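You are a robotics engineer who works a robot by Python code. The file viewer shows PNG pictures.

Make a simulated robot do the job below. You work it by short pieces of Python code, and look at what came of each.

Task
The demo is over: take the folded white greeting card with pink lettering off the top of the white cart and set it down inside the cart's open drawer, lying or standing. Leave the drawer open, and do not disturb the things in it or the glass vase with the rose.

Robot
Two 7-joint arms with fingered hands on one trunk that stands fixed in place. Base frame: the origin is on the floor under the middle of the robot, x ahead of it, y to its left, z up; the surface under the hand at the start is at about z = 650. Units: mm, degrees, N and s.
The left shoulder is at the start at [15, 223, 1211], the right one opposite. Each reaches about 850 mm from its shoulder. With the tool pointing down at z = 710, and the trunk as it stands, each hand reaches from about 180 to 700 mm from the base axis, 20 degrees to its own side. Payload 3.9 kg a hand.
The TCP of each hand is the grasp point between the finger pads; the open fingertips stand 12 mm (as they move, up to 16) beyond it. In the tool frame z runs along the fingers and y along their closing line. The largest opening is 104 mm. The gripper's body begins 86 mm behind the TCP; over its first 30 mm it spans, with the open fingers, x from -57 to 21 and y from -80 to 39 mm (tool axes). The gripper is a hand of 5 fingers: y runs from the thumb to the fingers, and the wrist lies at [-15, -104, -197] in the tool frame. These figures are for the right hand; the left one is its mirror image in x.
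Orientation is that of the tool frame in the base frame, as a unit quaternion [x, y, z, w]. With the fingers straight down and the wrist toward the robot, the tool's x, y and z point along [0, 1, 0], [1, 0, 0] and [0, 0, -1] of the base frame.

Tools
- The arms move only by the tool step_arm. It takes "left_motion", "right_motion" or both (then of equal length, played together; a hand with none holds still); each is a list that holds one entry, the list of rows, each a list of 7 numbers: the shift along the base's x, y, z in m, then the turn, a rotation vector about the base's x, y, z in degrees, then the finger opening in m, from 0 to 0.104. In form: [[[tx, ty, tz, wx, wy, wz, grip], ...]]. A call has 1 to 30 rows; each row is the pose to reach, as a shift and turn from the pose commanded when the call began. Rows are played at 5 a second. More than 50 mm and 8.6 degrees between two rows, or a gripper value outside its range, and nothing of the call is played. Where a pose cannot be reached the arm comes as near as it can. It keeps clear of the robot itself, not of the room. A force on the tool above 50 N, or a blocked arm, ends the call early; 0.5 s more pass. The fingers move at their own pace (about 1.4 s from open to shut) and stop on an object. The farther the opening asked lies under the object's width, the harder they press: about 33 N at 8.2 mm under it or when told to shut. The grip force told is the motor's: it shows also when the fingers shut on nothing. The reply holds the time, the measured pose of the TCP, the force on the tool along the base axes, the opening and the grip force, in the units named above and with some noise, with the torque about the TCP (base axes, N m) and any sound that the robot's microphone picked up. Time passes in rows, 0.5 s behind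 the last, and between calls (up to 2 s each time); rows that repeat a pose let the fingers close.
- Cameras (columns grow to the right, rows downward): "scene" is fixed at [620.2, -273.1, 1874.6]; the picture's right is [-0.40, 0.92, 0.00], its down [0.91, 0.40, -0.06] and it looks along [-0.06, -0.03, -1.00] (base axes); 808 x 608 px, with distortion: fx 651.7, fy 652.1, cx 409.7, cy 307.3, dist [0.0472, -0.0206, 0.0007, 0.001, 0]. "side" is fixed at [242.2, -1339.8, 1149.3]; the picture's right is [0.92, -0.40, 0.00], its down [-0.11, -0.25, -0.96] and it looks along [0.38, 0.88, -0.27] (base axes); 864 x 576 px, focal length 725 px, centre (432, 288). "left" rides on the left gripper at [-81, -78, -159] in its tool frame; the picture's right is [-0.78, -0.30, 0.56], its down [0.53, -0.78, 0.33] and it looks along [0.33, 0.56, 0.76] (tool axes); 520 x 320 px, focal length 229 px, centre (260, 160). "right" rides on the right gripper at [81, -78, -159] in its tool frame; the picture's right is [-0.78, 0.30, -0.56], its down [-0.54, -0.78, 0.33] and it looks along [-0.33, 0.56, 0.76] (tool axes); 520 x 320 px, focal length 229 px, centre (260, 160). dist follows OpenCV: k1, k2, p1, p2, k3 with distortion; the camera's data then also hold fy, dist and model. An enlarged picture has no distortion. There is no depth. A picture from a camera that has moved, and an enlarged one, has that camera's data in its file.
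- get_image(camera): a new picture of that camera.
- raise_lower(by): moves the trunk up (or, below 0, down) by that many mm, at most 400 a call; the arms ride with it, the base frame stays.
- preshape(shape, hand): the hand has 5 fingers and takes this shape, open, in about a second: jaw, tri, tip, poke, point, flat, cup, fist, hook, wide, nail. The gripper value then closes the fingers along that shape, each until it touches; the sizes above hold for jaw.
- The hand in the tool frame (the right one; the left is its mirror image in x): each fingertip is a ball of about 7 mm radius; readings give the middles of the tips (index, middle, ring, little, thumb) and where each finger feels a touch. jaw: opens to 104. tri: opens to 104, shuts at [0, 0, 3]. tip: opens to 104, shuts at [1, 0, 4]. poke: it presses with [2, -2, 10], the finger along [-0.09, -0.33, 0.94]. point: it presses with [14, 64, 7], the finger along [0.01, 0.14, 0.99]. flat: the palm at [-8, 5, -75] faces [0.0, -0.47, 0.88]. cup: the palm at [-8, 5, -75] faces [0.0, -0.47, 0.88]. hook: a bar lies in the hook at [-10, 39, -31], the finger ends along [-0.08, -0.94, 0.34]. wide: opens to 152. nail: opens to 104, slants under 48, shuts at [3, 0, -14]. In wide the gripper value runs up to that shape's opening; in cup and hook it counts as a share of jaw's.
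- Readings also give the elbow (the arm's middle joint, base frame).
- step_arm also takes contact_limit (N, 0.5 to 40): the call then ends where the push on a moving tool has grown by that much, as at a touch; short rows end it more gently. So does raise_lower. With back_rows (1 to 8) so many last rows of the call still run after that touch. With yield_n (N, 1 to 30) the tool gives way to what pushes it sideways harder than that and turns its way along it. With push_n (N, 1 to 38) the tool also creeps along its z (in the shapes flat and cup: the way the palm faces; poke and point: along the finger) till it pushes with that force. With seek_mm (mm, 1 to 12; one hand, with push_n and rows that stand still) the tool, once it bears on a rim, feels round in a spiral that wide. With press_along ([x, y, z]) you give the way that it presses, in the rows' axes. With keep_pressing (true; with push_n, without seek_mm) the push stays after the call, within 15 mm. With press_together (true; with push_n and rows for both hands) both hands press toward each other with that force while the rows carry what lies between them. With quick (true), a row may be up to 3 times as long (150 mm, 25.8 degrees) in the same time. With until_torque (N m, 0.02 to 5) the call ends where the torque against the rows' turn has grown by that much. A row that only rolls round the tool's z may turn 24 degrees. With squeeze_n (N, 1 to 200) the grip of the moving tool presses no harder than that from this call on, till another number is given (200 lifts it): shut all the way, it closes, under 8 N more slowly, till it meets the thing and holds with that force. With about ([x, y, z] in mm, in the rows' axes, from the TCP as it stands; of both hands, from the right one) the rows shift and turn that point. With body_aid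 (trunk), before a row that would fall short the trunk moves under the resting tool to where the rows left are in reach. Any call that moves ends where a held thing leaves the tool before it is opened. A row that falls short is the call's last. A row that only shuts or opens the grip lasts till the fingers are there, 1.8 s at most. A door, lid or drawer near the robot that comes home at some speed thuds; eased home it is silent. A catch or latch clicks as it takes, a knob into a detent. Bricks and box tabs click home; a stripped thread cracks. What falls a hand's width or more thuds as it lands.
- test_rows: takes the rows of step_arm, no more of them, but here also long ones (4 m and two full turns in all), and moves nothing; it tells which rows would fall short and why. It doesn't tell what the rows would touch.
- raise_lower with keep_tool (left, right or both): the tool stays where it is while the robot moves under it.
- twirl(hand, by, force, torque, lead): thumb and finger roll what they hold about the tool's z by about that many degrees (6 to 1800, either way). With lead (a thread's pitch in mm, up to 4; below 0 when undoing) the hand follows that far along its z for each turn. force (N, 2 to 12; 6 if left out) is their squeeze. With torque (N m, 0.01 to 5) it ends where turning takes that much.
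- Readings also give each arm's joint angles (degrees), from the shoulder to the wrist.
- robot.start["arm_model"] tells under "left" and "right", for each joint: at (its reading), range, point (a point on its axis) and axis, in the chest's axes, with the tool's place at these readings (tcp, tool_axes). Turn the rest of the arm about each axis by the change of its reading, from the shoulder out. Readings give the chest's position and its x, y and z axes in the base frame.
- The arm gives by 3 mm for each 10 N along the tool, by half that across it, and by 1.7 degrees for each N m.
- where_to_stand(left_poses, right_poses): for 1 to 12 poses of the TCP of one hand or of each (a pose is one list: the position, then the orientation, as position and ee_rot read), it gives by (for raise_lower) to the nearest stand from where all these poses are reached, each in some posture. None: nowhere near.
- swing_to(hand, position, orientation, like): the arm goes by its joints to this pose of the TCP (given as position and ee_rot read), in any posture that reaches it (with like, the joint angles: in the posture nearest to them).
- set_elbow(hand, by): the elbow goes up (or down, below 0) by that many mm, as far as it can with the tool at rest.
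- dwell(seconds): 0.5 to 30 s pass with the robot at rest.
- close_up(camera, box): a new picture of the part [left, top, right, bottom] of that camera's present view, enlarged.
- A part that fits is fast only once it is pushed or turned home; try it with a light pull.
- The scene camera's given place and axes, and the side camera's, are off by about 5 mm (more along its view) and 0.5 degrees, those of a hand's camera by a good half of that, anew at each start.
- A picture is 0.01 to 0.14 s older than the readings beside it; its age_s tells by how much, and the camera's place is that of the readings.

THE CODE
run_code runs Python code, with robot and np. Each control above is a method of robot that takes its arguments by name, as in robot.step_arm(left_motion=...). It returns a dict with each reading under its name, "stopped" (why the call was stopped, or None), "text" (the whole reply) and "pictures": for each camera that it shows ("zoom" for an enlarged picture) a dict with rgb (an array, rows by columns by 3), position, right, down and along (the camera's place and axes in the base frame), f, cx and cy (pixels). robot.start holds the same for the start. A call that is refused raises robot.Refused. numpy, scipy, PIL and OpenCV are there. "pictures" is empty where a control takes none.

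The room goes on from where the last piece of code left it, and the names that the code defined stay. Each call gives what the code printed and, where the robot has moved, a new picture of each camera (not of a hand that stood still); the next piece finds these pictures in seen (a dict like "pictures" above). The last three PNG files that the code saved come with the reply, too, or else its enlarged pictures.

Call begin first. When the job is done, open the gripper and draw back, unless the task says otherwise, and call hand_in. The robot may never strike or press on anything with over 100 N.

Request:
begin()

```text
The code runs in /workdir/runs/start0.
time: 0.0
left_position: [435.8, -1.9, 1151.0]
left_ee_rot: [0.707, 0.707, 0.001, -0.001]
left_ft_force: [0.3, 0.4, 0.3]
left_moment: [-0.02, 0.01, -0.02]
left_opening: 103.6
left_grasp_force: 0.1
left_shape: jaw
left_fingertips: [[-5.6, 57.1, 3.5], [11.0, 59.4, 3.5], [28.0, 60.3, -0.1], [42.6, 56.1, -19.4], [0.4, -59.2, 1.8]]
left_joint angles: [112.2, 20.1, -87.3, 108.1, -104.9, 91.9, -92.6]
left_elbow: [310.2, 319.0, 1326.8]
right_position: [318.6, -466.6, 1088.5]
right_ee_rot: [0.707, 0.707, 0.0, -0.001]
right_ft_force: [-0.2, -0.4, -0.3]
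right_moment: [-0.03, -0.02, -0.01]
right_opening: 103.2
right_grasp_force: 0.0
right_shape: jaw
right_fingertips: [[5.9, 58.6, 3.2], [-10.6, 58.6, 3.9], [-28.1, 58.6, 0.9], [-42.6, 56.7, -19.0], [-0.3, -59.4, 1.7]]
right_joint angles: [41.8, 122.7, -44.8, 123.6, 102.9, -41.2, 13.0]
right_elbow: [-79.8, -505.0, 1346.6]
trunk travel left (down, up): [-325.0, 66.0]
chest position: [-24.9, -1.8, 1210.4]
chest axes: [[0.9998, 0.0, -0.0173], [0.0, 1.0, 0.0018], [0.0173, -0.0018, 0.9998]]
at 0 s; pictures: scene, right, left, side
```

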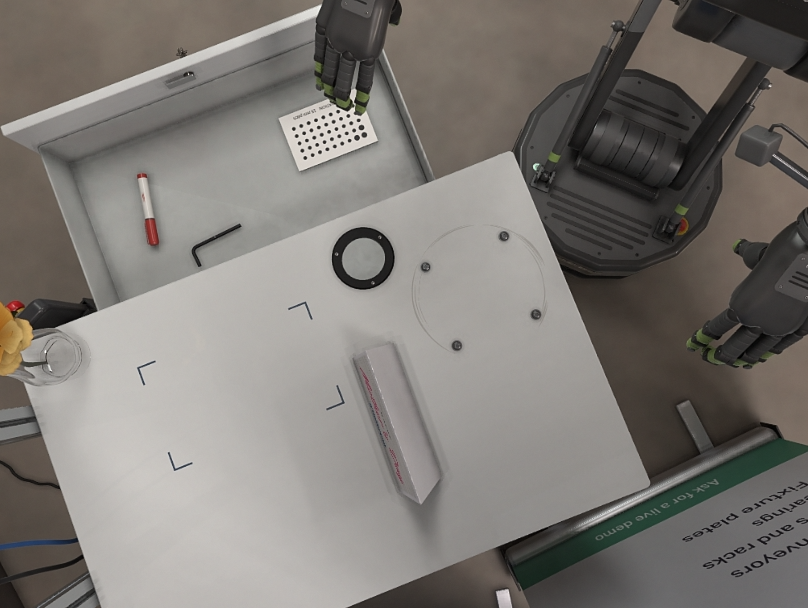

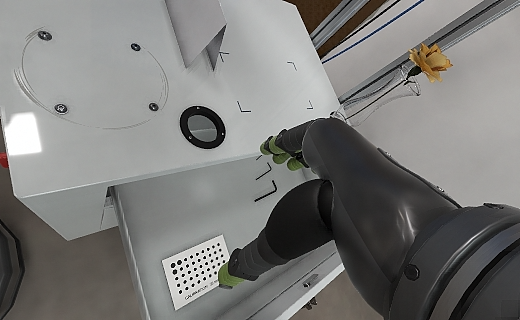

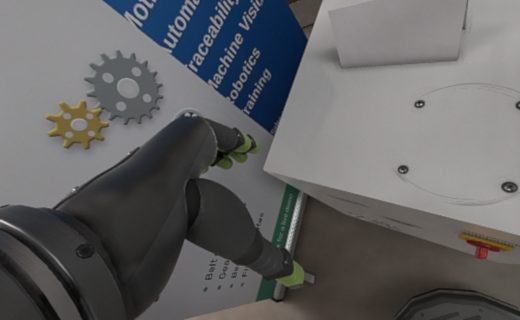

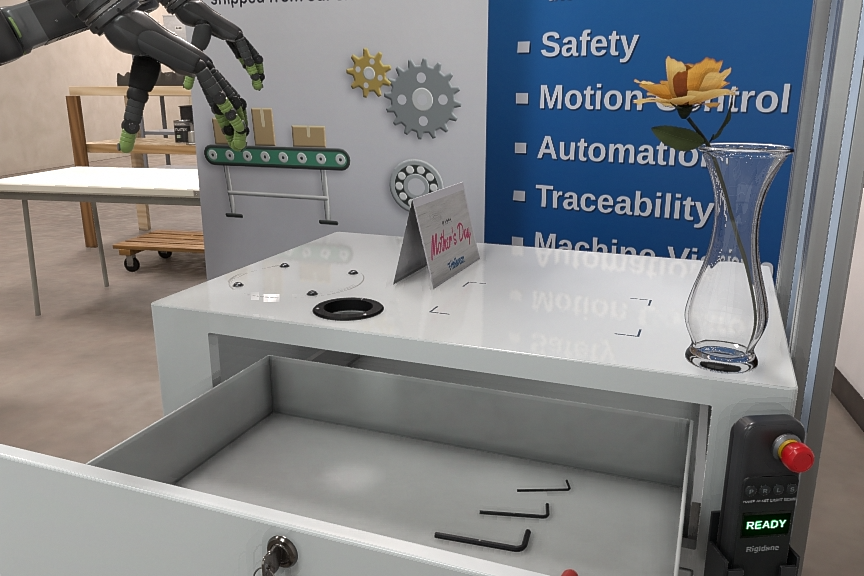

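```python
import numpy as np, cv2
from PIL import Image
print(robot.start.keys())
for k,v in robot.start['pictures'].items():
    print(k,{a:(b if a!='rgb' else b.shape) for a,b in v.items()})
print(robot.start['arm_model'])
z1=robot.close_up(camera='scene',box=[320,320,480,520])
z2=robot.close_up(camera='side',box=[370,165,510,305])
z3=robot.close_up(camera='scene',box=[0,0,460,345])
print(z1['text'])
for z in (z1,z2,z3): print({a:(b if a!='rgb' else b.shape) for a,b in z['pictures']['zoom'].items()})
```

```text
dict_keys(['stopped', 'text', 'time', 'left_position', 'left_ee_rot', 'left_ft_force', 'left_moment', 'left_opening', 'left_grasp_force', 'left_shape', 'left_fingertips', 'left_joint angles', 'left_elbow', 'right_position', 'right_ee_rot', 'right_ft_force', 'right_moment', 'right_opening', 'right_grasp_force', 'right_shape', 'right_fingertips', 'right_joint angles', 'right_elbow', 'trunk travel left (down, up)', 'chest position', 'chest axes', 'pictures', 'arm_model'])
scene {'position': array([ 620.2, -273.1, 1874.6]), 'right': array([-0.4025,  0.9154,  0.    ]), 'down': array([ 0.9135,  0.4016, -0.0645]), 'along': array([-0.0591, -0.026 , -0.9979]), 'f': 651.7, 'cx': 409.7, 'cy': 307.3, 'fy': 652.1, 'dist': array([ 0.0472, -0.0206,  0.0007,  0.001 ,  0.    ]), 'model': 'radial', 'age_s': 0.034, 'rgb': (608, 808, 3)}
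right {'position': array([ 239.6, -386. , 1248.3]), 'right': array([ 0.2975, -0.7763,  0.5557]), 'down': array([-0.776 , -0.5356, -0.333 ]), 'along': array([ 0.5562, -0.3322, -0.7618]), 'f': 229.1, 'cx': 260.0, 'cy': 160.0, 'age_s': 0.049, 'rgb': (320, 520, 3)}
left {'position': array([ 358.3,  -83.6, 1310.2]), 'right': array([-0.2959, -0.7758, -0.5574]), 'down': array([-0.7767,  0.5351, -0.3325]), 'along': array([ 0.5561,  0.3344, -0.7608]), 'f': 229.1, 'cx': 260.0, 'cy': 160.0, 'age_s': 0.037, 'rgb': (320, 520, 3)}
side {'position': array([  242.2, -1339.8,  1149.3]), 'right': array([ 0.9176, -0.3975,  0.    ]), 'down': array([-0.1071, -0.2472, -0.963 ]), 'along': array([ 0.3828,  0.8837, -0.2694]), 'f': 725.4, 'cx': 432.0, 'cy': 288.0, 'age_s': 0.024, 'rgb': (576, 864, 3)}
{'left': {'at': [112.23, 20.08, -87.29, 108.07, -104.92, 91.91, -92.57], 'range': [[-66.0, 170.0], [-23.0, 147.0], [-147.0, 147.0], [2.0, 144.0], [-164.0, 164.0], [-115.0, 115.0], [-172.0, 172.0]], 'point': [[40.1, 155.8, 0.3], [40.1, 225.3, 0.2], [125.5, 259.1, 35.0], [330.9, 319.2, 119.9], [350.8, 223.3, 133.2], [353.8, 18.0, 144.8], [387.7, 17.9, 101.4]], 'axis': [[0.0, -1.0, 0.0018], [-0.3782, 0.0017, 0.9257], [-0.8695, -0.3439, -0.3546], [0.3928, -0.0461, -0.9185], [-0.015, 0.9983, -0.0565], [0.7874, 0.0466, 0.6147], [-0.6154, 0.002, 0.7882]], 'slides': [False, False, False, False, False, False, False], 'tcp': [461.7, 2.5, -50.6], 'tool_axes': [[-0.0001, 1.0, -0.0026], [0.9999, 0.0002, 0.0171], [0.0171, -0.0026, -0.9998]]}, 'right': {'at': [41.8, 122.71, -44.84, 123.62, 102.93, -41.23, 12.98], 'range': [[-66.0, 170.0], [-23.0, 147.0], [-147.0, 147.0], [2.0, 144.0], [-164.0, 164.0], [-115.0, 115.0], [-172.0, 172.0]], 'point': [[40.1, -151.3, 0.9], [40.1, -220.8, 1.0], [4.7, -303.4, 40.8], [-59.4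, -503.8, 134.1], [38.5, -507.7, 122.0], [237.8, -477.3, 81.3], [271.6, -477.3, 37.9]], 'axis': [[0.0, -1.0, 0.0018], [-0.7455, -0.0012, -0.6665], [-0.3602, -0.8407, 0.4044], [0.128, 0.3848, 0.9141], [0.9689, 0.1482, -0.198], [0.1776, -0.974, 0.1404], [0.6153, -0.0014, -0.7883]], 'slides': [False, False, False, False, False, False, False], 'tcp': [345.6, -462.6, -114.2], 'tool_axes': [[-0.0006, 1.0, -0.0023], [0.9999, 0.0006, 0.0169], [0.0169, -0.0023, -0.9999]]}}
3.06 times; it has an f, cx and cy of its own
{'position': array([ 620.2, -273.1, 1874.6]), 'right': array([-0.4025,  0.9154,  0.    ]), 'down': array([ 0.9135,  0.4016, -0.0645]), 'along': array([-0.0591, -0.026 , -0.9979]), 'f': 1997.4, 'cx': 433.6, 'cy': -39.0, 'age_s': 0.034, 'rgb': (609, 808, 3)}
{'position': array([  242.2, -1339.8,  1149.3]), 'right': array([ 0.9176, -0.3975,  0.    ]), 'down': array([-0.1071, -0.2472, -0.963 ]), 'along': array([ 0.3828,  0.8837, -0.2694]), 'f': 2984.3, 'cx': 399.1, 'cy': 506.1, 'age_s': 0.024, 'rgb': (576, 864, 3)}
{'position': array([ 620.2, -273.1, 1874.6]), 'right': array([-0.4025,  0.9154,  0.    ]), 'down': array([ 0.9135,  0.4016, -0.0645]), 'along': array([-0.0591, -0.026 , -0.9979]), 'f': 1158.5, 'cx': 718.6, 'cy': 541.7, 'age_s': 0.034, 'rgb': (609, 808, 3)}
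at 0 s; pictures: 002_zoom.png, 003_zoom.png, 004_zoom.png
```

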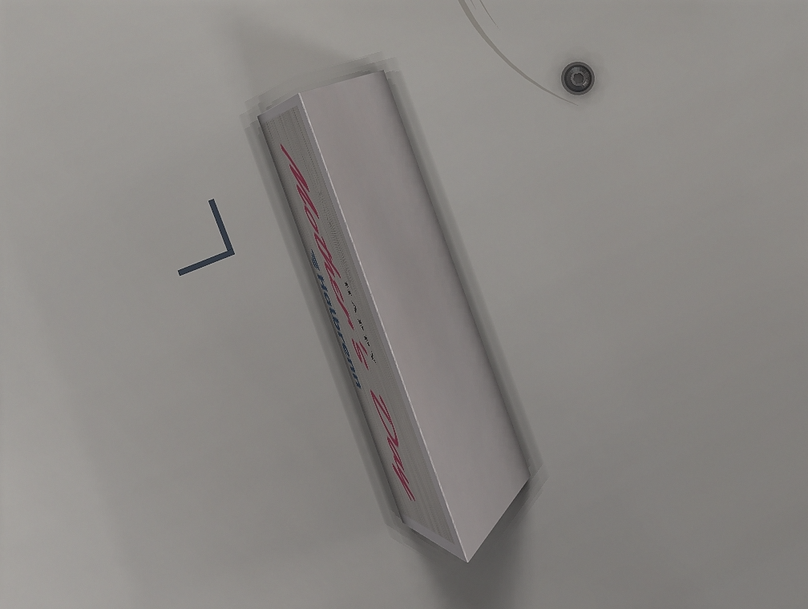

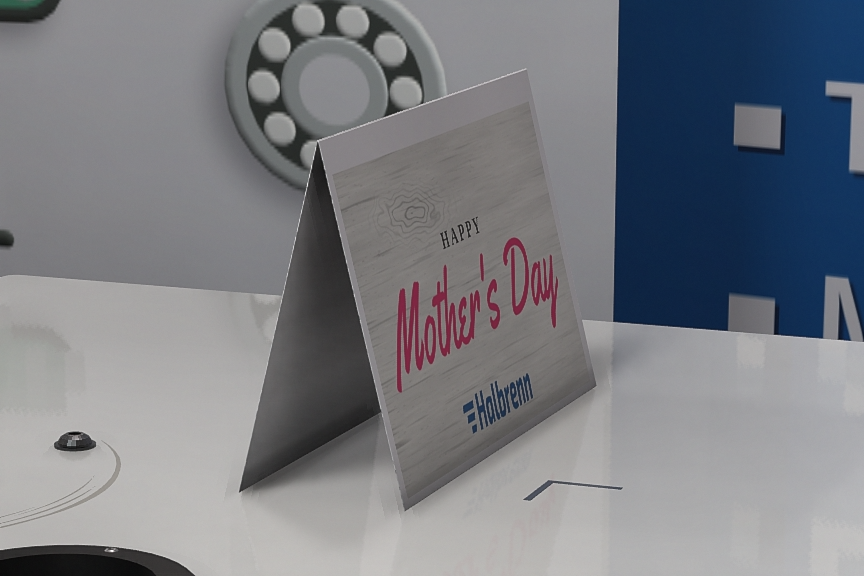

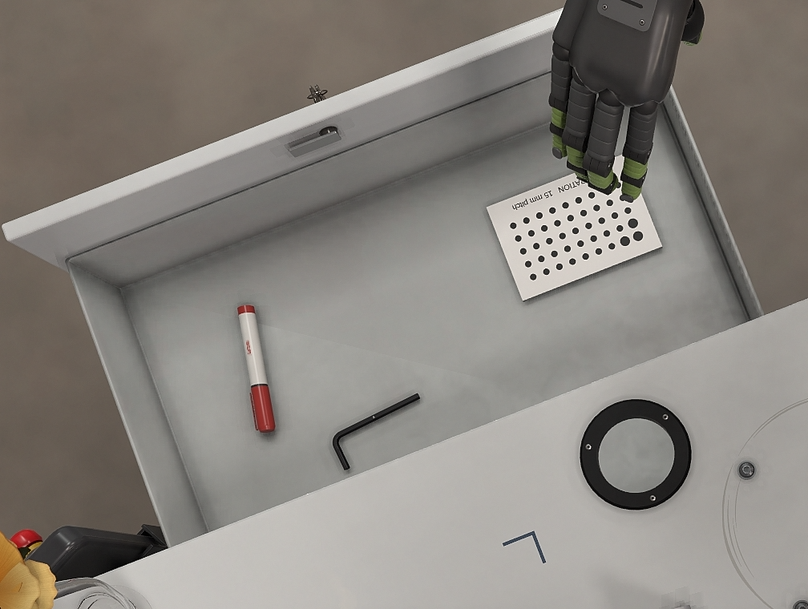

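```python
from scipy.spatial.transform import Rotation as R
np.set_printoptions(precision=1,suppress=True)
P0=robot.start['pictures']
Z1,Z2,Z3=[z['pictures']['zoom'] for z in (z1,z2,z3)]
def ray(c,u,v):
    if 'dist' in c:
        K=np.array([[c['f'],0,c['cx']],[0,c.get('fy',c['f']),c['cy']],[0,0,1]])
        x,y=cv2.undistortPoints(np.array([[[u,v]]],float),K,np.array(c['dist']))[0,0]
    else:
        x=(u-c['cx'])/c['f'];y=(v-c['cy'])/c['f']
    d=np.array(c['along'])+x*np.array(c['right'])+y*np.array(c['down'])
    return np.array(c['position'],float),d/np.linalg.norm(d)
def tri(*obs):
    A=np.zeros((3,3));b=np.zeros(3);rs=[ray(*o) for o in obs]
    for p,d in rs:
        M=np.eye(3)-np.outer(d,d);A+=M;b+=M@p
    X=np.linalg.solve(A,b)
    return X,np.array([np.linalg.norm(np.cross(X-p,d)) for p,d in rs])
def onz(c,u,v,z):
    p,d=ray(c,u,v);return p+d*(z-p[2])/d[2]
def proj(c,X):
    q=np.array(X,float)-c['position'];x=q@c['right']/(q@c['along']);y=q@c['down']/(q@c['along'])
    if 'dist' in c:
        k1,k2,p1,p2,k3=c['dist'];r2=x*x+y*y;s=1+k1*r2+k2*r2*r2
        x,y=x*s+2*p1*x*y+p2*(r2+2*x*x),y*s+p1*(r2+2*y*y)+2*p2*x*y
    return np.array([c['cx']+c['f']*x,c['cy']+c.get('fy',c['f'])*y])
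print('apex near',tri((Z1,302,94),(Z2,318,141)))
print('apex far',tri((Z1,467,562),(Z2,527,69)))
print('front near',tri((Z1,259,117),(Z2,405,511)))
print('front far',tri((Z1,404,522),(Z2,596,386)))
print('back near',tri((Z1,385,71),(Z2,239,492)))
S,D=P0['scene'],P0['side']
print('cart corner',tri((S,513,152),(D,152,304)))
print('cart corner2',tri((S,650,485),(D,338,232)))
print('hexkey end',tri((Z3,419,397),(D,435,535)))
print('hexkey short',tri((Z3,347,469),(D,528,531)))
print('hole',tri((Z3,636,454),(D,348,308)))
print('screw',tri((Z1,578,78),(Z2,75,438)))
print('marker cap',tri((Z3,265,431),(D,569,572)))
```

```text
apex near (array([ 646.8, -326.7,  983.2]), array([1.6, 1.6]))
apex far (array([ 804.5, -177.2,  983.9]), array([1.4, 1.4]))
front near (array([ 670.8, -350.5,  845.6]), array([2.1, 2.1]))
front far (array([ 828.1, -199.9,  846.1]), array([2.1, 2.1]))
back near (array([ 623.1, -300.7,  845.8]), array([2., 2.]))
cart corner (array([ 267.1, -249.1,  843.1]), array([3., 3.]))
cart corner2 (array([663.7, 148. , 845.6]), array([2.7, 2.7]))
hexkey end (array([ 536.5, -663.2,  643.4]), array([2.4, 2.4]))
hexkey short (array([ 638.5, -701.3,  644.7]), array([2.9, 2.9]))
hole (array([ 519. , -399.4,  848. ]), array([1.8, 1.8]))
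screw (array([ 586.6, -208.5,  849.4]), array([2., 2.]))
marker cap (array([ 635. , -794.1,  654. ]), array([1.2, 1.2]))
at 0 s; pictures: none, as the robot has not moved
```

```python
c0=onz(S,513,152,845); c1=onz(S,100,312,845); c2=onz(S,650,485,845)
print(c0,c1,c2)
U=(c1-c0);U/=np.linalg.norm(U);V=np.array([-U[1],U[0],0]);print(U*100,V*100, (c2-c0)/np.linalg.norm(c2-c0)*100)
def cart(X): 
    q=np.array(X)-c0;return np.array([q@U,q@V,X[2]])
def base(u,v,z): 
    p=c0+u*U+v*V;p[2]=z;return p
for n,p in dict(apn=(646.8,-326.7,983),apf=(804.5,-177.2,984)).items(): print(n,cart(p))
for n,p in dict(floor_fr=(122,289),cal1=(487,207),cal2=(524,300),cal3=(662,247),mk1=(246,305),mk2=(265,431),hk1=(419,397),hk2=(335,437),hk3=(347,469),edge=(500,420),fl2=(207,528),fl3=(750,318),fl4=(552,120)).items():
    print(n,cart(onz(Z3,*p,641)))
for z in (740,760,780,800):
    print(z,'rim corner',cart(onz(Z3,68,261,z)),'rim r',cart(onz(Z3,168,545,z)),'rim l',cart(onz(Z3,762,315,z)),cart(onz(Z3,672,90,z)),'front',cart(onz(Z3,3,226,z)),cart(onz(Z3,560,10,z)))
for z in (740,760,780,800):
    print(z,'side: back left rim',cart(onz(D,269,355,z)),'left rim',cart(onz(D,88,463,z)),'right rim',cart(onz(D,693,420,z)),cart(onz(D,682,570,z)),'front top',cart(onz(D,0,447,z)),cart(onz(D,540,572,z)))
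print('floor back left',cart(onz(D,273,412,641)))
for p in [(517,490),(569,488),(480,512),(548,516),(435,535)]: print('keys',cart(onz(D,*p,643)))
print('vase',cart(onz(D,722,358,845)),cart(onz(S,58,355,845)))
print('shoulder',cart((15,-223,1211)),cart((15,223,1211)))
z4=robot.close_up(camera='side',box=[0,280,450,576])
z5=robot.close_up(camera='side',box=[414,280,864,576])
z6=robot.close_up(camera='right',box=[90,130,370,320])
```

```text
[ 264.5 -248.8  845. ] [ 761.5 -742.1  845. ] [661.1 149.1 845. ]
[ 71.  -70.4   0. ] [70.4 71.   0. ] [70.6 70.8  0. ]
apn [326.2 214.  983. ]
apf [332.8 431.2 984. ]
floor_fr [ 740.8 -332.5  641. ]
cal1 [ 341.1 -272.5  641. ]
cal2 [ 340.3 -161.8  641. ]
cal3 [ 180.1 -161.6  641. ]
mk1 [ 621.9 -266.8  641. ]
mk2 [ 649.9 -130.1  641. ]
hk1 [ 483.1 -104.1  641. ]
hk2 [582.2 -96.5 641. ]
hk3 [582.2 -59.4 641. ]
edge [410.9 -48.9 641. ]
fl2 [743.3 -54.7 641. ]
fl3 [120.1 -53.9 641. ]
fl4 [ 240.6 -337.3  641. ]
740 rim corner [ 743.6 -333.5  740. ] rim r [746.6 -29.8 740. ] rim l [119.8 -29.3 740. ] [ 119.4 -276.2  740. ] front [ 792.2 -390.9  740. ] [ 194.6 -395.2  740. ]
760 rim corner [ 735.2 -323.5  760. ] rim r [738.2 -25.2 760. ] rim l [122.5 -24.7 760. ] [ 122.1 -267.2  760. ] front [ 783.  -379.9  760. ] [ 195.9 -384.1  760. ]
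780 rim corner [ 726.9 -313.5  780. ] rim r [729.8 -20.6 780. ] rim l [125.1 -20.1 780. ] [ 124.7 -258.3  780. ] front [ 773.7 -368.9  780. ] [ 197.2 -373.   780. ]
800 rim corner [ 718.5 -303.5  800. ] rim r [721.4 -15.9 800. ] rim l [127.8 -15.4 800. ] [ 127.4 -249.3  800. ] front [ 764.5 -357.9  800. ] [ 198.5 -362.   800. ]
740 side: back left rim [123.3 114.4 740. ] left rim [ 125.5 -248.7  740. ] right rim [754.6 114.1 740. ] [ 758.  -202.1  740. ] front top [  -0.3 -257.7  740. ] [ 642.7 -250.1  740. ]
760 side: back left rim [154.1  70.2 760. ] left rim [ 156.2 -275.2  760. ] right rim [754.6  69.9 760. ] [ 757.7 -230.8  760. ] front top [  36.5 -283.7  760. ] [ 648.  -276.4  760. ]
780 side: back left rim [184.8  26.  780. ] left rim [ 186.8 -301.6  780. ] right rim [754.5  25.8 780. ] [ 757.4 -259.5  780. ] front top [  73.3 -309.7  780. ] [ 653.4 -302.8  780. ]
800 side: back left rim [215.6 -18.2 800. ] left rim [ 217.5 -328.1  800. ] right rim [754.4 -18.4 800. ] [ 757.2 -288.3  800. ] front top [ 110.1 -335.7  800. ] [ 658.8 -329.2  800. ]
floor back left [122.4 116.6 641. ]
keys [550.8  29.  643. ]
keys [612.7  58.5 643. ]
keys [521.4 -36.6 643. ]
keys [601.3 -14.6 643. ]
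keys [ 486.9 -101.   643. ]
vase [778.7  65.1 845. ] [782.7  39.5 845. ]
shoulder [-195.3 -157.4 1211. ] [-509.5  159.1 1211. ]
at 0 s; pictures: 005_zoom.png, 006_zoom.png, 007_zoom.png
```

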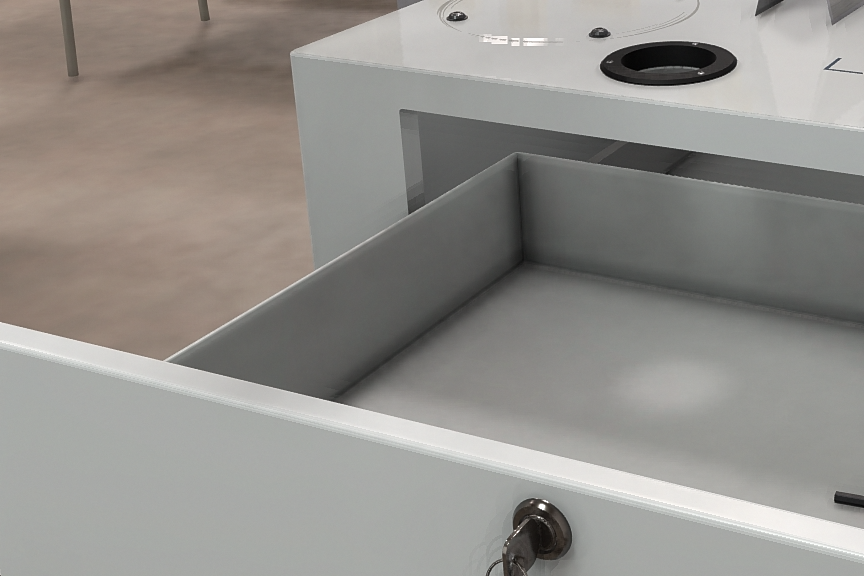

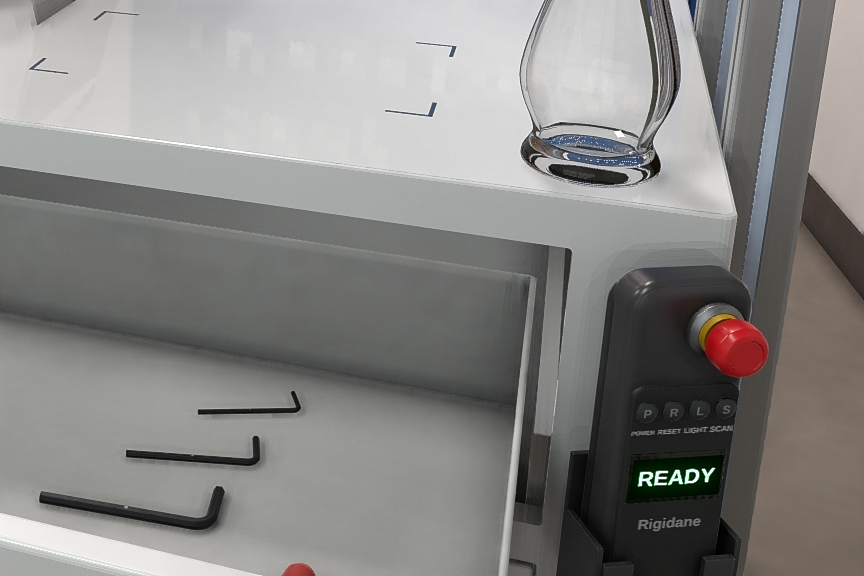

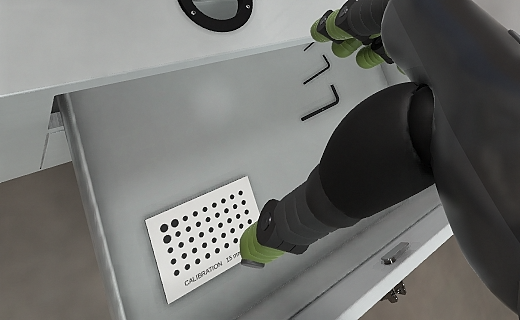

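```python
A=np.array([646.8,-326.7,983.2]);B=np.array([804.5,-177.2,983.9])
Rd=(B-A);Rd[2]=0;Rd/=np.linalg.norm(Rd);Nn=np.array([Rd[1],-Rd[0],0]);M=(A+B)/2
Rg=R.from_matrix(np.column_stack([Rd,Nn,[0,0,-1]]))
print(M,Rg.as_quat()*1000)
st=robot.start
def pose(r,h='right'): return np.array(r[h+'_position'],float),R.from_quat(r[h+'_ee_rot'])
p,r=pose(st)
def row(p0,r0,p1,r1,g): return list((np.array(p1)-p0)/1000)+list(np.degrees((r1*r0.inv()).as_rotvec()))+[g]
g=M+[0,0,-35]; hov=M+[0,0,70]; drop=base(412,-175,744); 
up=drop.copy();up[2]=1010
rows=[row(p,r,x,Rg,0.08) for x in (hov,g,g+[0,0,60],up,drop)]
print(robot.test_rows(right_motion=[rows])['text'])
print(robot.where_to_stand(right_poses=[list(x)+list(Rg.as_quat()) for x in (hov,g,up,drop)])['text'])
```

```text
[ 725.6 -251.9  983.5] [928.9 370.3   0.    0. ]
every row is in reach
right fingertips at the last pose, as now bent (base frame): [[478.0, -700.0, 742.0], [466.0, -712.0, 741.0], [454.0, -724.0, 745.0], [442.0, -733.0, 764.0], [393.0, -619.0, 743.0]]
by: None
at 0 s; pictures: scene, side
```

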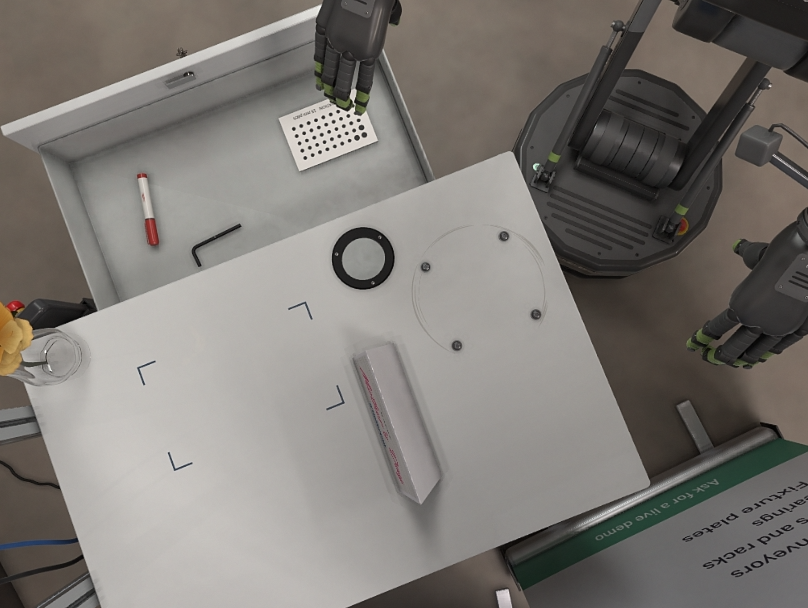

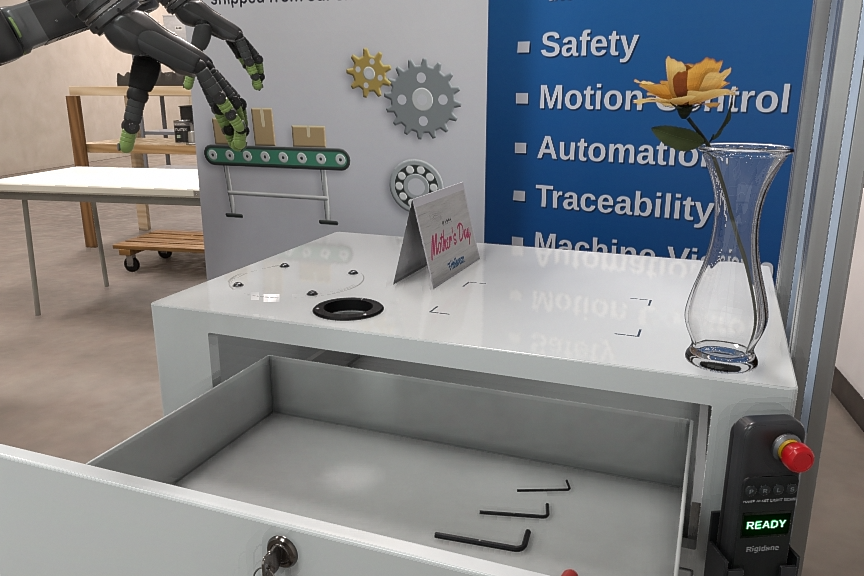

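```python
last=st
def show(r):
    for k in ('stopped','time','right_position','right_ee_rot','right_ft_force','right_moment','right_opening','right_grasp_force','right_fingertips','right_joint angles','right_elbow','chest position'):
        print(k,r.get(k))
cmd_p,cmd_r=pose(st)
def go(p1,r1,g,step=25,astep=4,hold=0,**kw):
    global last,cmd_p,cmd_r
    p1=np.array(p1,float);d=p1-cmd_p;w=np.degrees((r1*cmd_r.inv()).as_rotvec())
    n=max(1,int(np.ceil(max(np.linalg.norm(d)/step,np.linalg.norm(w)/astep))))
    ts=[(i+1)/n for i in range(n)]
    if n>=6:
        n=min(30-hold,int(n*1.3));ts=[(i+1)/n for i in range(n)];ts=[0.5*t+0.5*(0.5-0.5*np.cos(np.pi*t)) for t in ts]
    ts+= [1]*hold
    rows=[[float(x) for x in list(d*t/1000)+list(w*t)+[g]] for t in ts]
    last=robot.step_arm(right_motion=[rows],**kw)
    if last['stopped']: cmd_p,cmd_r=pose(last)
    else: cmd_p,cmd_r=p1,r1
    return last
r=go(hov,Rg,0.08,hold=2);print(r['text'])
```

```text
time: 6.2
left_position: [436.4, 0.2, 1151.5]
left_ee_rot: [0.707, 0.707, 0.0, -0.002]
left_ft_force: [0.0, 0.5, -0.6]
left_mean force: [-0.14, 0.07, 0.17]
left_moment: [0.0, -0.01, 0.01]
left_opening: 103.6
left_grasp_force: 0.1
left_shape: jaw
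left_fingertips: [[-5.6, 57.1, 3.5], [11.0, 59.4, 3.5], [28.0, 60.3, -0.1], [42.6, 56.1, -19.4], [0.4, -59.2, 1.8]]
left_joint angles: [112.4, 19.9, -87.3, 108.2, -104.9, 92.1, -92.3]
left_elbow: [308.4, 320.2, 1325.5]
right_position: [726.3, -251.0, 1053.8]
right_ee_rot: [0.929, 0.371, -0.001, 0.0]
right_ft_force: [0.1, 0.5, 1.1]
right_mean force: [0.56, -0.18, -0.52]
right_moment: [0.0, -0.05, -0.01]
right_opening: 82.1
right_grasp_force: 0.1
right_shape: jaw
right_fingertips: [[6.3, 46.5, 4.3], [-10.7, 46.6, 4.7], [-27.3, 47.7, 0.1], [-42.2, 47.9, -15.1], [0.0, -48.1, 3.0]]
right_joint angles: [89.8, 3.1, -53.2, 17.1, 23.0, -78.6, 57.7]
right_elbow: [342.6, -224.8, 1216.1]
right joints allow a turn about the tool's z of: [0.0, -70.0]
trunk travel left (down, up): [-325.0, 66.0]
chest position: [-21.9, 0.0, 1209.5]
chest axes: [[0.9998, 0.0, -0.0198], [0.0, 1.0, 0.0003], [0.0198, -0.0003, 0.9998]]
at 6 s; pictures: scene, right, side
```

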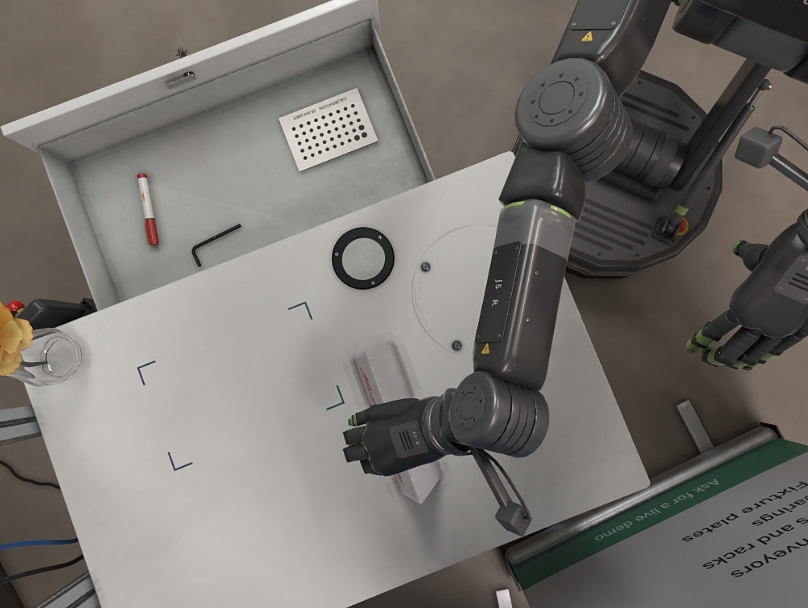

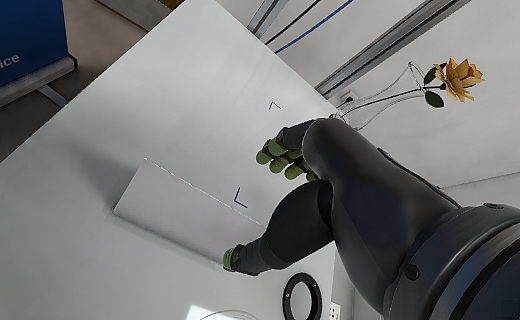

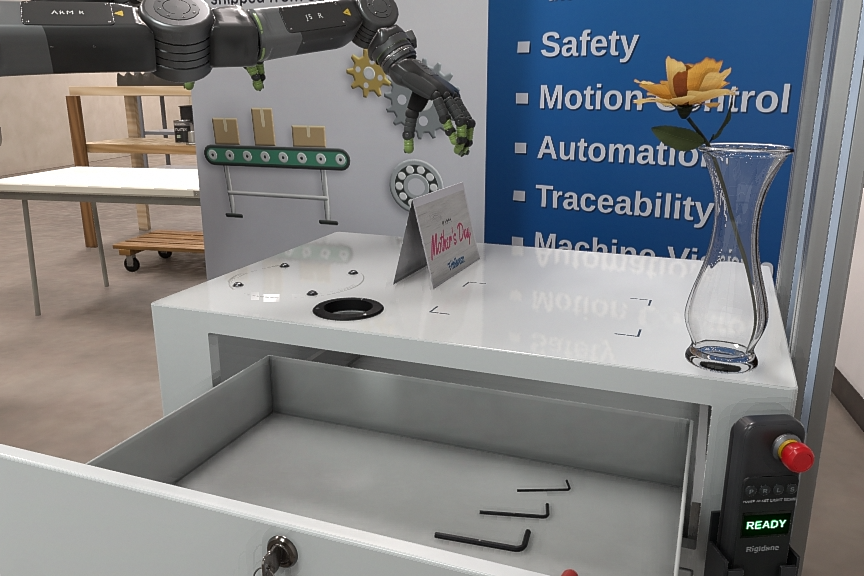

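```python
last=robot.preshape(shape='tri',hand='right');show(last)
from PIL import ImageDraw
def tips(r):
    p,q=pose(r);return [p+q.apply(t) for t in r['right_fingertips']]
cardpts=[A,B,(670.8,-350.5,845.6),(828.1,-199.9,846.1),(623.1,-300.7,845.8),(780.7,-151,846)]
def over(c,pts,name):
    im=Image.fromarray(np.array(c['rgb']).astype('uint8'));d=ImageDraw.Draw(im)
    for X in pts:
        u,v=proj(c,X);d.ellipse([u-3,v-3,u+3,v+3],outline=(255,0,0))
    im.save(name)
H1=robot.close_up(camera='right',box=[90,110,340,300])['pictures']['zoom']
D1=robot.close_up(camera='side',box=[350,90,530,300])['pictures']['zoom']
S1=robot.close_up(camera='scene',box=[320,330,470,510])['pictures']['zoom']
over(H1,cardpts+tips(last),'a.png');over(D1,cardpts+tips(last),'b.png');over(S1,cardpts+tips(last),'c.png')
for c in (H1,D1,S1): print([proj(c,X) for X in cardpts+tips(last)])
```

```text
stopped None
time 7.1
right_position [726.2, -250.9, 1053.7]
right_ee_rot [0.929, 0.371, -0.001, 0.0]
right_ft_force [0.7, 0.7, 0.0]
right_moment [0.0, 0.0, -0.01]
right_opening 98.4
right_grasp_force 0.2
right_fingertips [[8.8, 57.0, 3.9], [-9.2, 58.0, 3.8], [-25.0, -6.5, -51.8], [-37.4, -8.5, -54.7], [0.2, -58.8, 2.2]]
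right_joint angles [89.8, 3.1, -53.2, 17.2, 23.0, -78.6, 57.7]
right_elbow [342.6, -224.8, 1216.1]
chest position [-21.9, 0.1, 1209.5]
[array([396.9, 245.7]), array([106.7,  85.1]), array([313.6, 214.6]), array([111.6, 107.6]), array([290. , 284.9]), array([ 56.6, 180.9]), array([347.6,  63.1]), array([371.4,  78.6]), array([447.9, 175. ]), array([473.6, 192.4]), array([287.5, 282.2])]
[array([353. , 299.9]), array([493.3, 252. ]), array([410.2, 546.7]), array([538.1, 463.5]), array([299.8, 533.7]), array([442.2, 454.7]), array([525.2, 163.8]), array([516.2, 166. ]), array([402.4,  65.9]), array([390.5,  61.3]), array([339. , 155.4])]
[array([304.8,  73.2]), array([488.4, 592.7]), array([256.6,  99.1]), array([417.4, 549. ]), array([396.8,  47.9]), array([557.1, 496.2]), array([255.1, 430.8]), array([236.2, 385.1]), array([382. , 300.6]), array([375. , 265.1]), array([543.8, 301.2])]
at 7 s; pictures: scene, right, side, a.png, b.png, c.png
```

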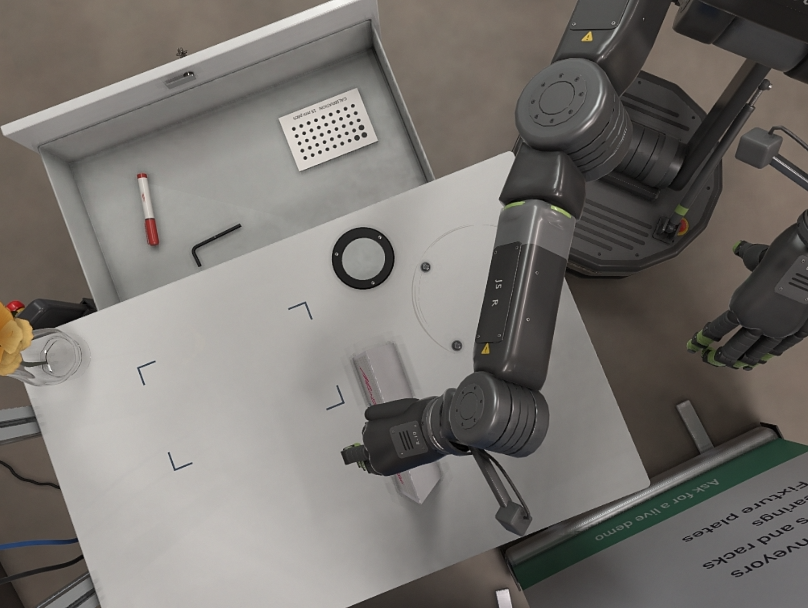

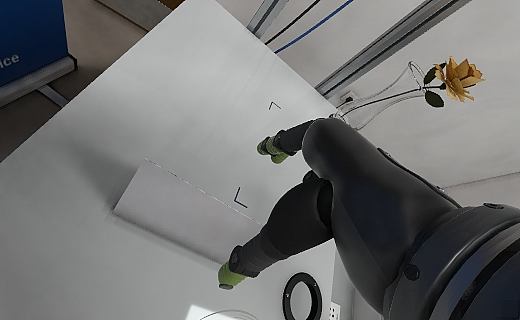

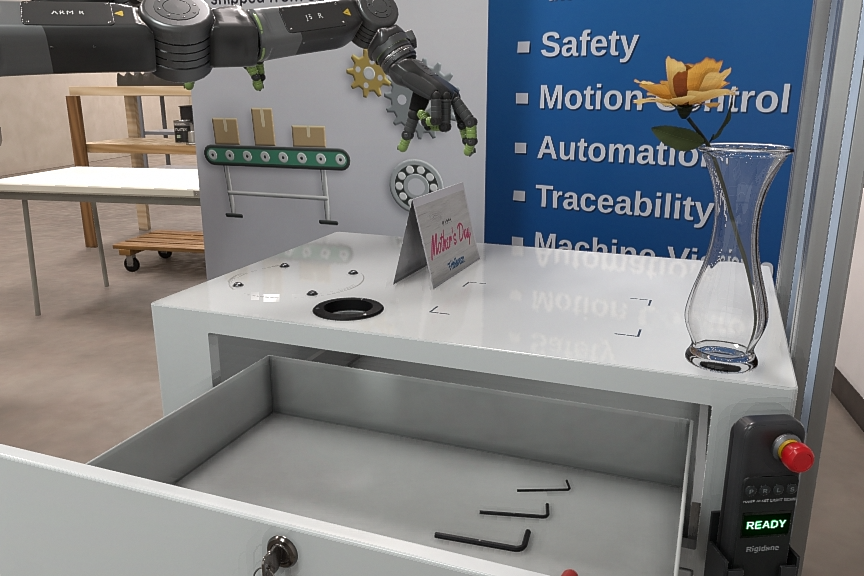

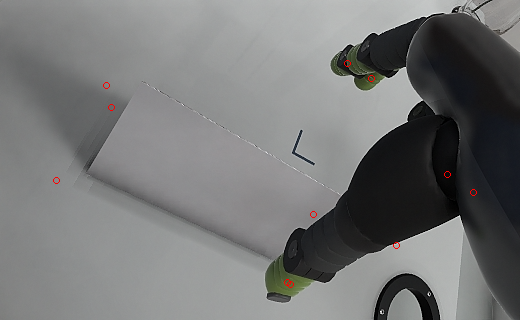

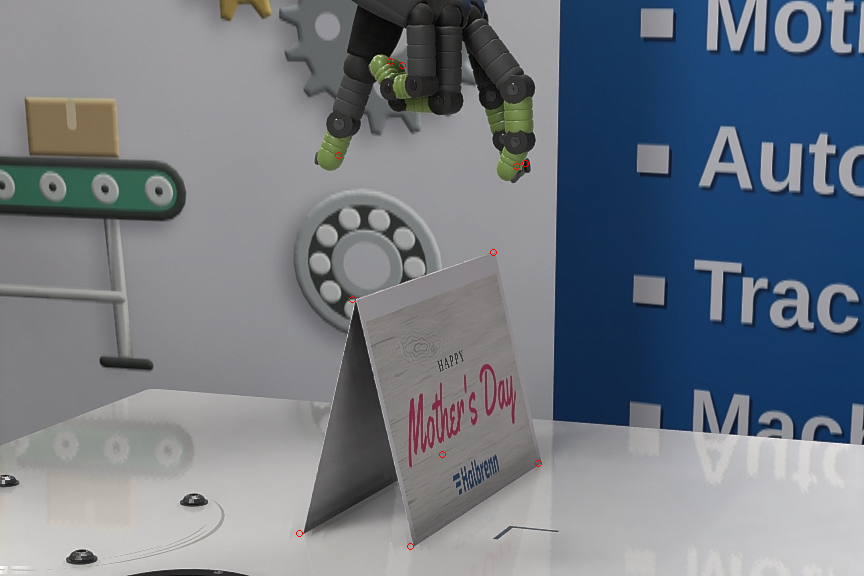

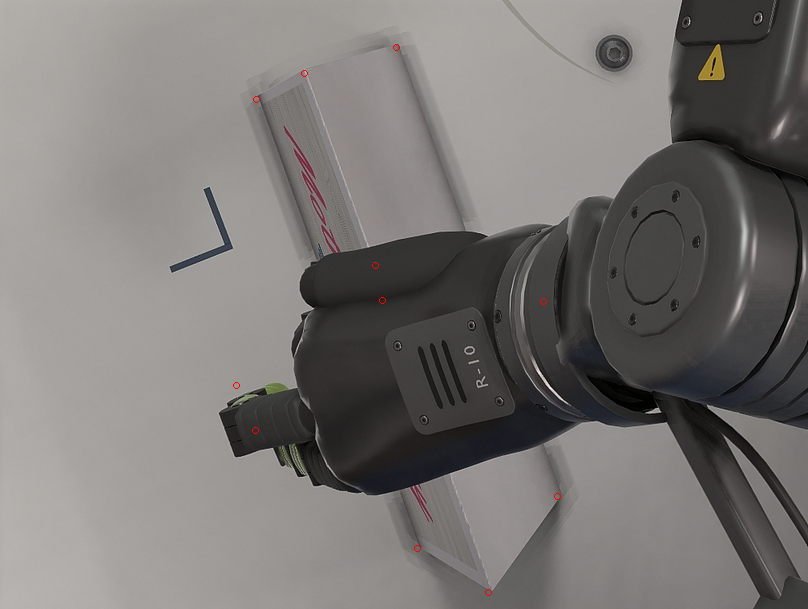

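```python
last=robot.preshape(shape='jaw',hand='right');show(last)
Ha=robot.close_up(camera='right',box=[100,140,280,250])['pictures']['zoom']
La=robot.close_up(camera='left',box=[250,0,520,200])['pictures']['zoom']
im=Image.fromarray(np.array(P0['right']['rgb']).astype('uint8')).crop((0,0,340,210)).resize((1020,630),Image.BICUBIC);im.save('c.png')
Image.fromarray(np.array(Ha['rgb']).astype('uint8')).save('a.png');Image.fromarray(np.array(La['rgb']).astype('uint8')).save('b.png')
```

```text
stopped None
time 8.0
right_position [726.2, -250.9, 1053.7]
right_ee_rot [0.928, 0.372, -0.001, 0.001]
right_ft_force [0.1, -0.6, 0.5]
right_moment [0.03, 0.01, -0.01]
right_opening 97.2
right_grasp_force 0.1
right_fingertips [[5.9, 58.3, 3.0], [-11.3, 59.1, 3.5], [-28.0, 49.3, 1.0], [-42.4, 48.7, -15.0], [0.4, -59.6, 2.5]]
right_joint angles [89.8, 3.1, -53.2, 17.2, 23.0, -78.6, 57.7]
right_elbow [342.6, -224.8, 1216.1]
chest position [-21.9, 0.1, 1209.5]
at 9 s; pictures: scene, side, c.png, a.png, b.png
```

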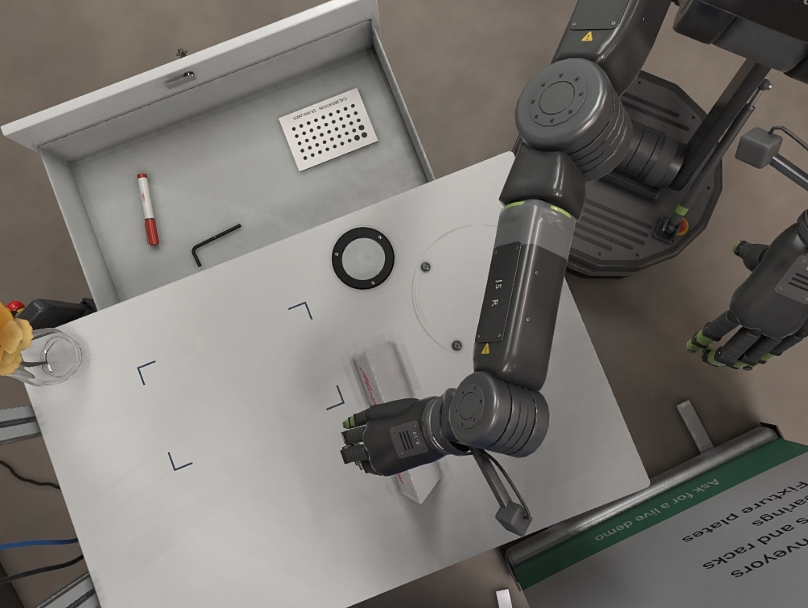

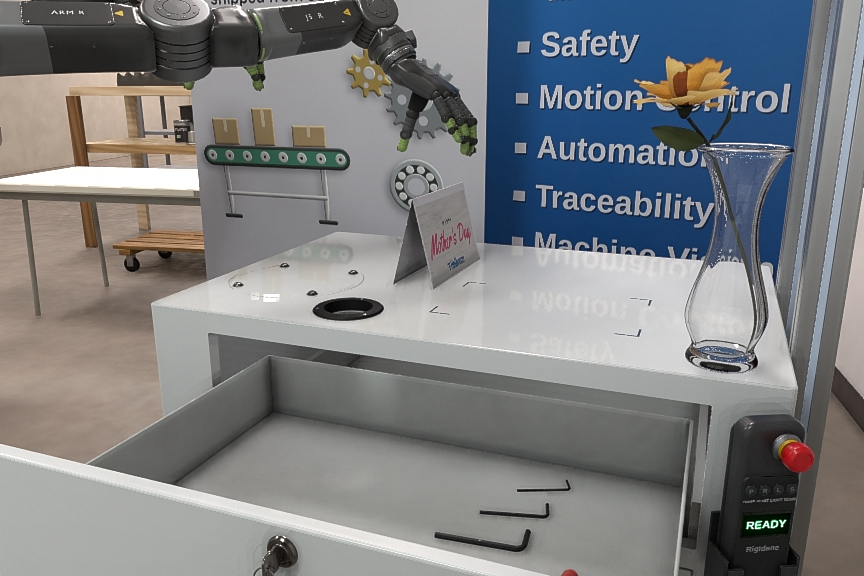

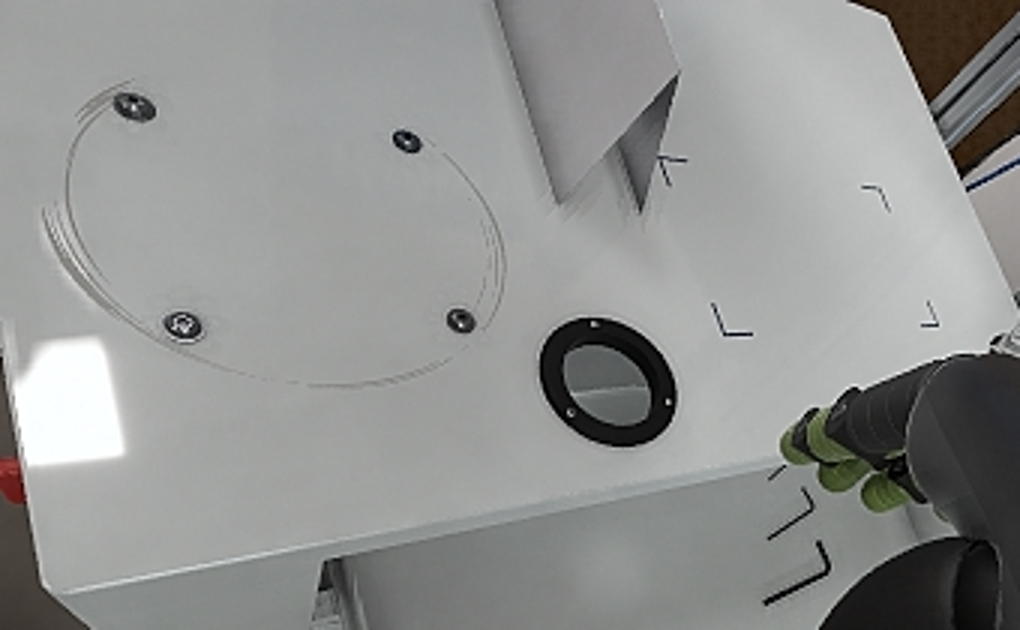

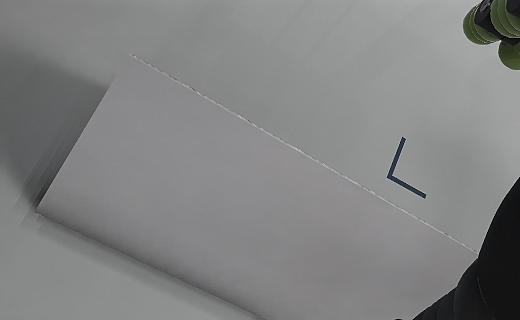

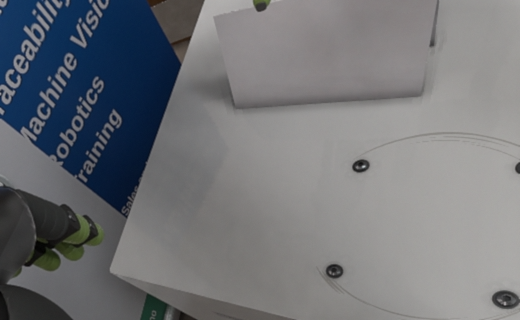

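```python
from scipy.optimize import least_squares
R0=P0['right'];L0=P0['left']
def t3(u,v): return (u/3,v/3)
obs={
'apn':[('s',Z1,302,94),('d',Z2,318,141),('r',R0,*t3(680,72))],
'apf':[('s',Z1,467,562),('d',Z2,527,69),('r',Ha,132,55),('l',La,214,16)],
'fn':[('s',Z1,259,117),('d',Z2,405,511),('r',R0,*t3(641,214)),('l',La,432,46)],
'ff':[('s',Z1,404,522),('d',Z2,596,386)],
'bn':[('s',Z1,385,71),('d',Z2,239,492),('r',R0,*t3(559,205)),('l',La,422,95)],
'bf':[('s',Z1,529,480),('r',Ha,37,211),('l',La,235,108)],
'sc1':[('s',Z1,578,78),('d',Z2,75,438),('r',R0,*t3(406,141)),('l',La,361,165)],
'sc2':[('s',S,536.5,314.5),('d',D,285,264.5),('r',R0,*t3(135,106)),('l',La,335,270)],
'sc3':[('s',S,504,236.5),('d',D,237,283.5),('r',R0,*t3(183,325)),('l',La,506,298)],
'sc4':[('s',Z3,746,470),('d',D,312.5,292),('r',R0,*t3(461,320))],
'mk':[('s',Z1,233,253),('d',Z2,551,482),('r',Ha,389,177),('r',R0,*t3(660,158))],
'mk2':[('s',Z3,533,533),('r',R0,*t3(724,334)),('d',D,430,311.5)],
'hk':[('s',Z3,419,397),('d',D,435,535),('r',R0,*t3(765,603))],
'hks':[('s',Z3,347,469),('d',D,528,531),('r',R0,*t3(819,542))],
'cal2':[('s',Z3,524,300),('r',z6['pictures']['zoom'],247,176)],
'cal3':[('s',Z3,662,247),('r',z6['pictures']['zoom'],145,220)],
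}
cams='sdrl';sig={'s':(5,.5),'d':(5,.5),'r':(3,.3),'l':(3,.3)}
def fix(c,x):
    c=dict(c);Bm=np.column_stack([c['right'],c['down'],c['along']])
    c['position']=np.array(c['position'])+Bm@x[:3];Bm=Bm@R.from_rotvec(np.radians(x[3:])).as_matrix()
    c['right'],c['down'],c['along']=Bm.T;return c
names=list(obs)
X0=np.concatenate([np.zeros(24)]+[tri(*[o[1:] for o in obs[n]])[0] for n in names])
def res(x):
    out=[]
    for i,k in enumerate(cams):
        s=sig[k];out+=list(x[6*i:6*i+6]/np.array([s[0],s[0],s[0]*1.6,s[1],s[1],s[1]]))
    for j,n in enumerate(names):
        X=x[24+3*j:27+3*j]
        for k,c,u,v in obs[n]:
            i=cams.index(k);e=(proj(fix(c,x[6*i:6*i+6]),X)-[u,v])/c['f']
            out+=list(e/(0.001 if k in 'sd' else 0.003))
    return np.array(out)
sol=least_squares(res,X0,loss='soft_l1');x=sol.x
np.set_printoptions(precision=2)
print(x[:24].reshape(4,6),np.sqrt(np.mean(sol.fun**2)),np.abs(sol.fun).max())
PT={n:x[24+3*j:27+3*j] for j,n in enumerate(names)}
for n in names: print(n,PT[n],cart(PT[n]))
CX={k:x[6*i:6*i+6] for i,k in enumerate(cams)}
print((PT['apn']+PT['apf'])/2,np.linalg.norm(PT['apn']-PT['apf']))
```

```text
[[-3.91 -0.45  9.72  0.26 -0.78  0.27]
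 [ 1.43 -0.37 -0.07 -0.15  0.16  0.  ]
 [ 1.09  0.08 -2.54  0.18 -0.02  0.06]
 [-0.09  2.66 -0.44 -0.02  0.02  0.44]] 0.4297974956311605 1.5677907857921396
apn [ 646.69 -343.02  982.61] [337.62 202.34 982.61]
apf [ 803.44 -195.24  983.19] [344.78 417.65 983.19]
fn [ 670.66 -367.53  847.78] [371.9  201.83 847.78]
ff [ 826.06 -219.45  847.72] [377.89 416.4  847.72]
bn [ 623.15 -319.46  848.61] [304.31 202.48 848.61]
bf [ 781.02 -170.39  848.35] [311.36 419.5  848.35]
sc1 [ 587.38 -226.91  850.23] [213.73 242.97 850.23]
sc2 [ 494.45 -133.91  850.17] [ 82.25 243.52 850.17]
sc3 [ 401.1  -226.75  850.74] [ 81.4  111.87 850.74]
sc4 [ 494.54 -320.79  850.89] [213.97 110.95 850.89]
mk [ 738.41 -352.48  847.44] [409.38 260.23 847.44]
mk2 [ 620.14 -471.01  848.64] [408.93  92.8  848.64]
hk [ 535.82 -679.92  651.74] [ 496.24 -114.88  651.74]
hks [ 636.24 -717.67  653.27] [594.11 -70.94 653.27]
cal2 [ 397.25 -618.18  658.26] [ 354.4  -168.68  658.26]
cal3 [ 285.72 -507.11  654.46] [ 196.99 -168.41  654.46]
[ 725.07 -269.13  982.9 ] 215.42785603065292
at 9 s; pictures: none, as the robot has not moved
```

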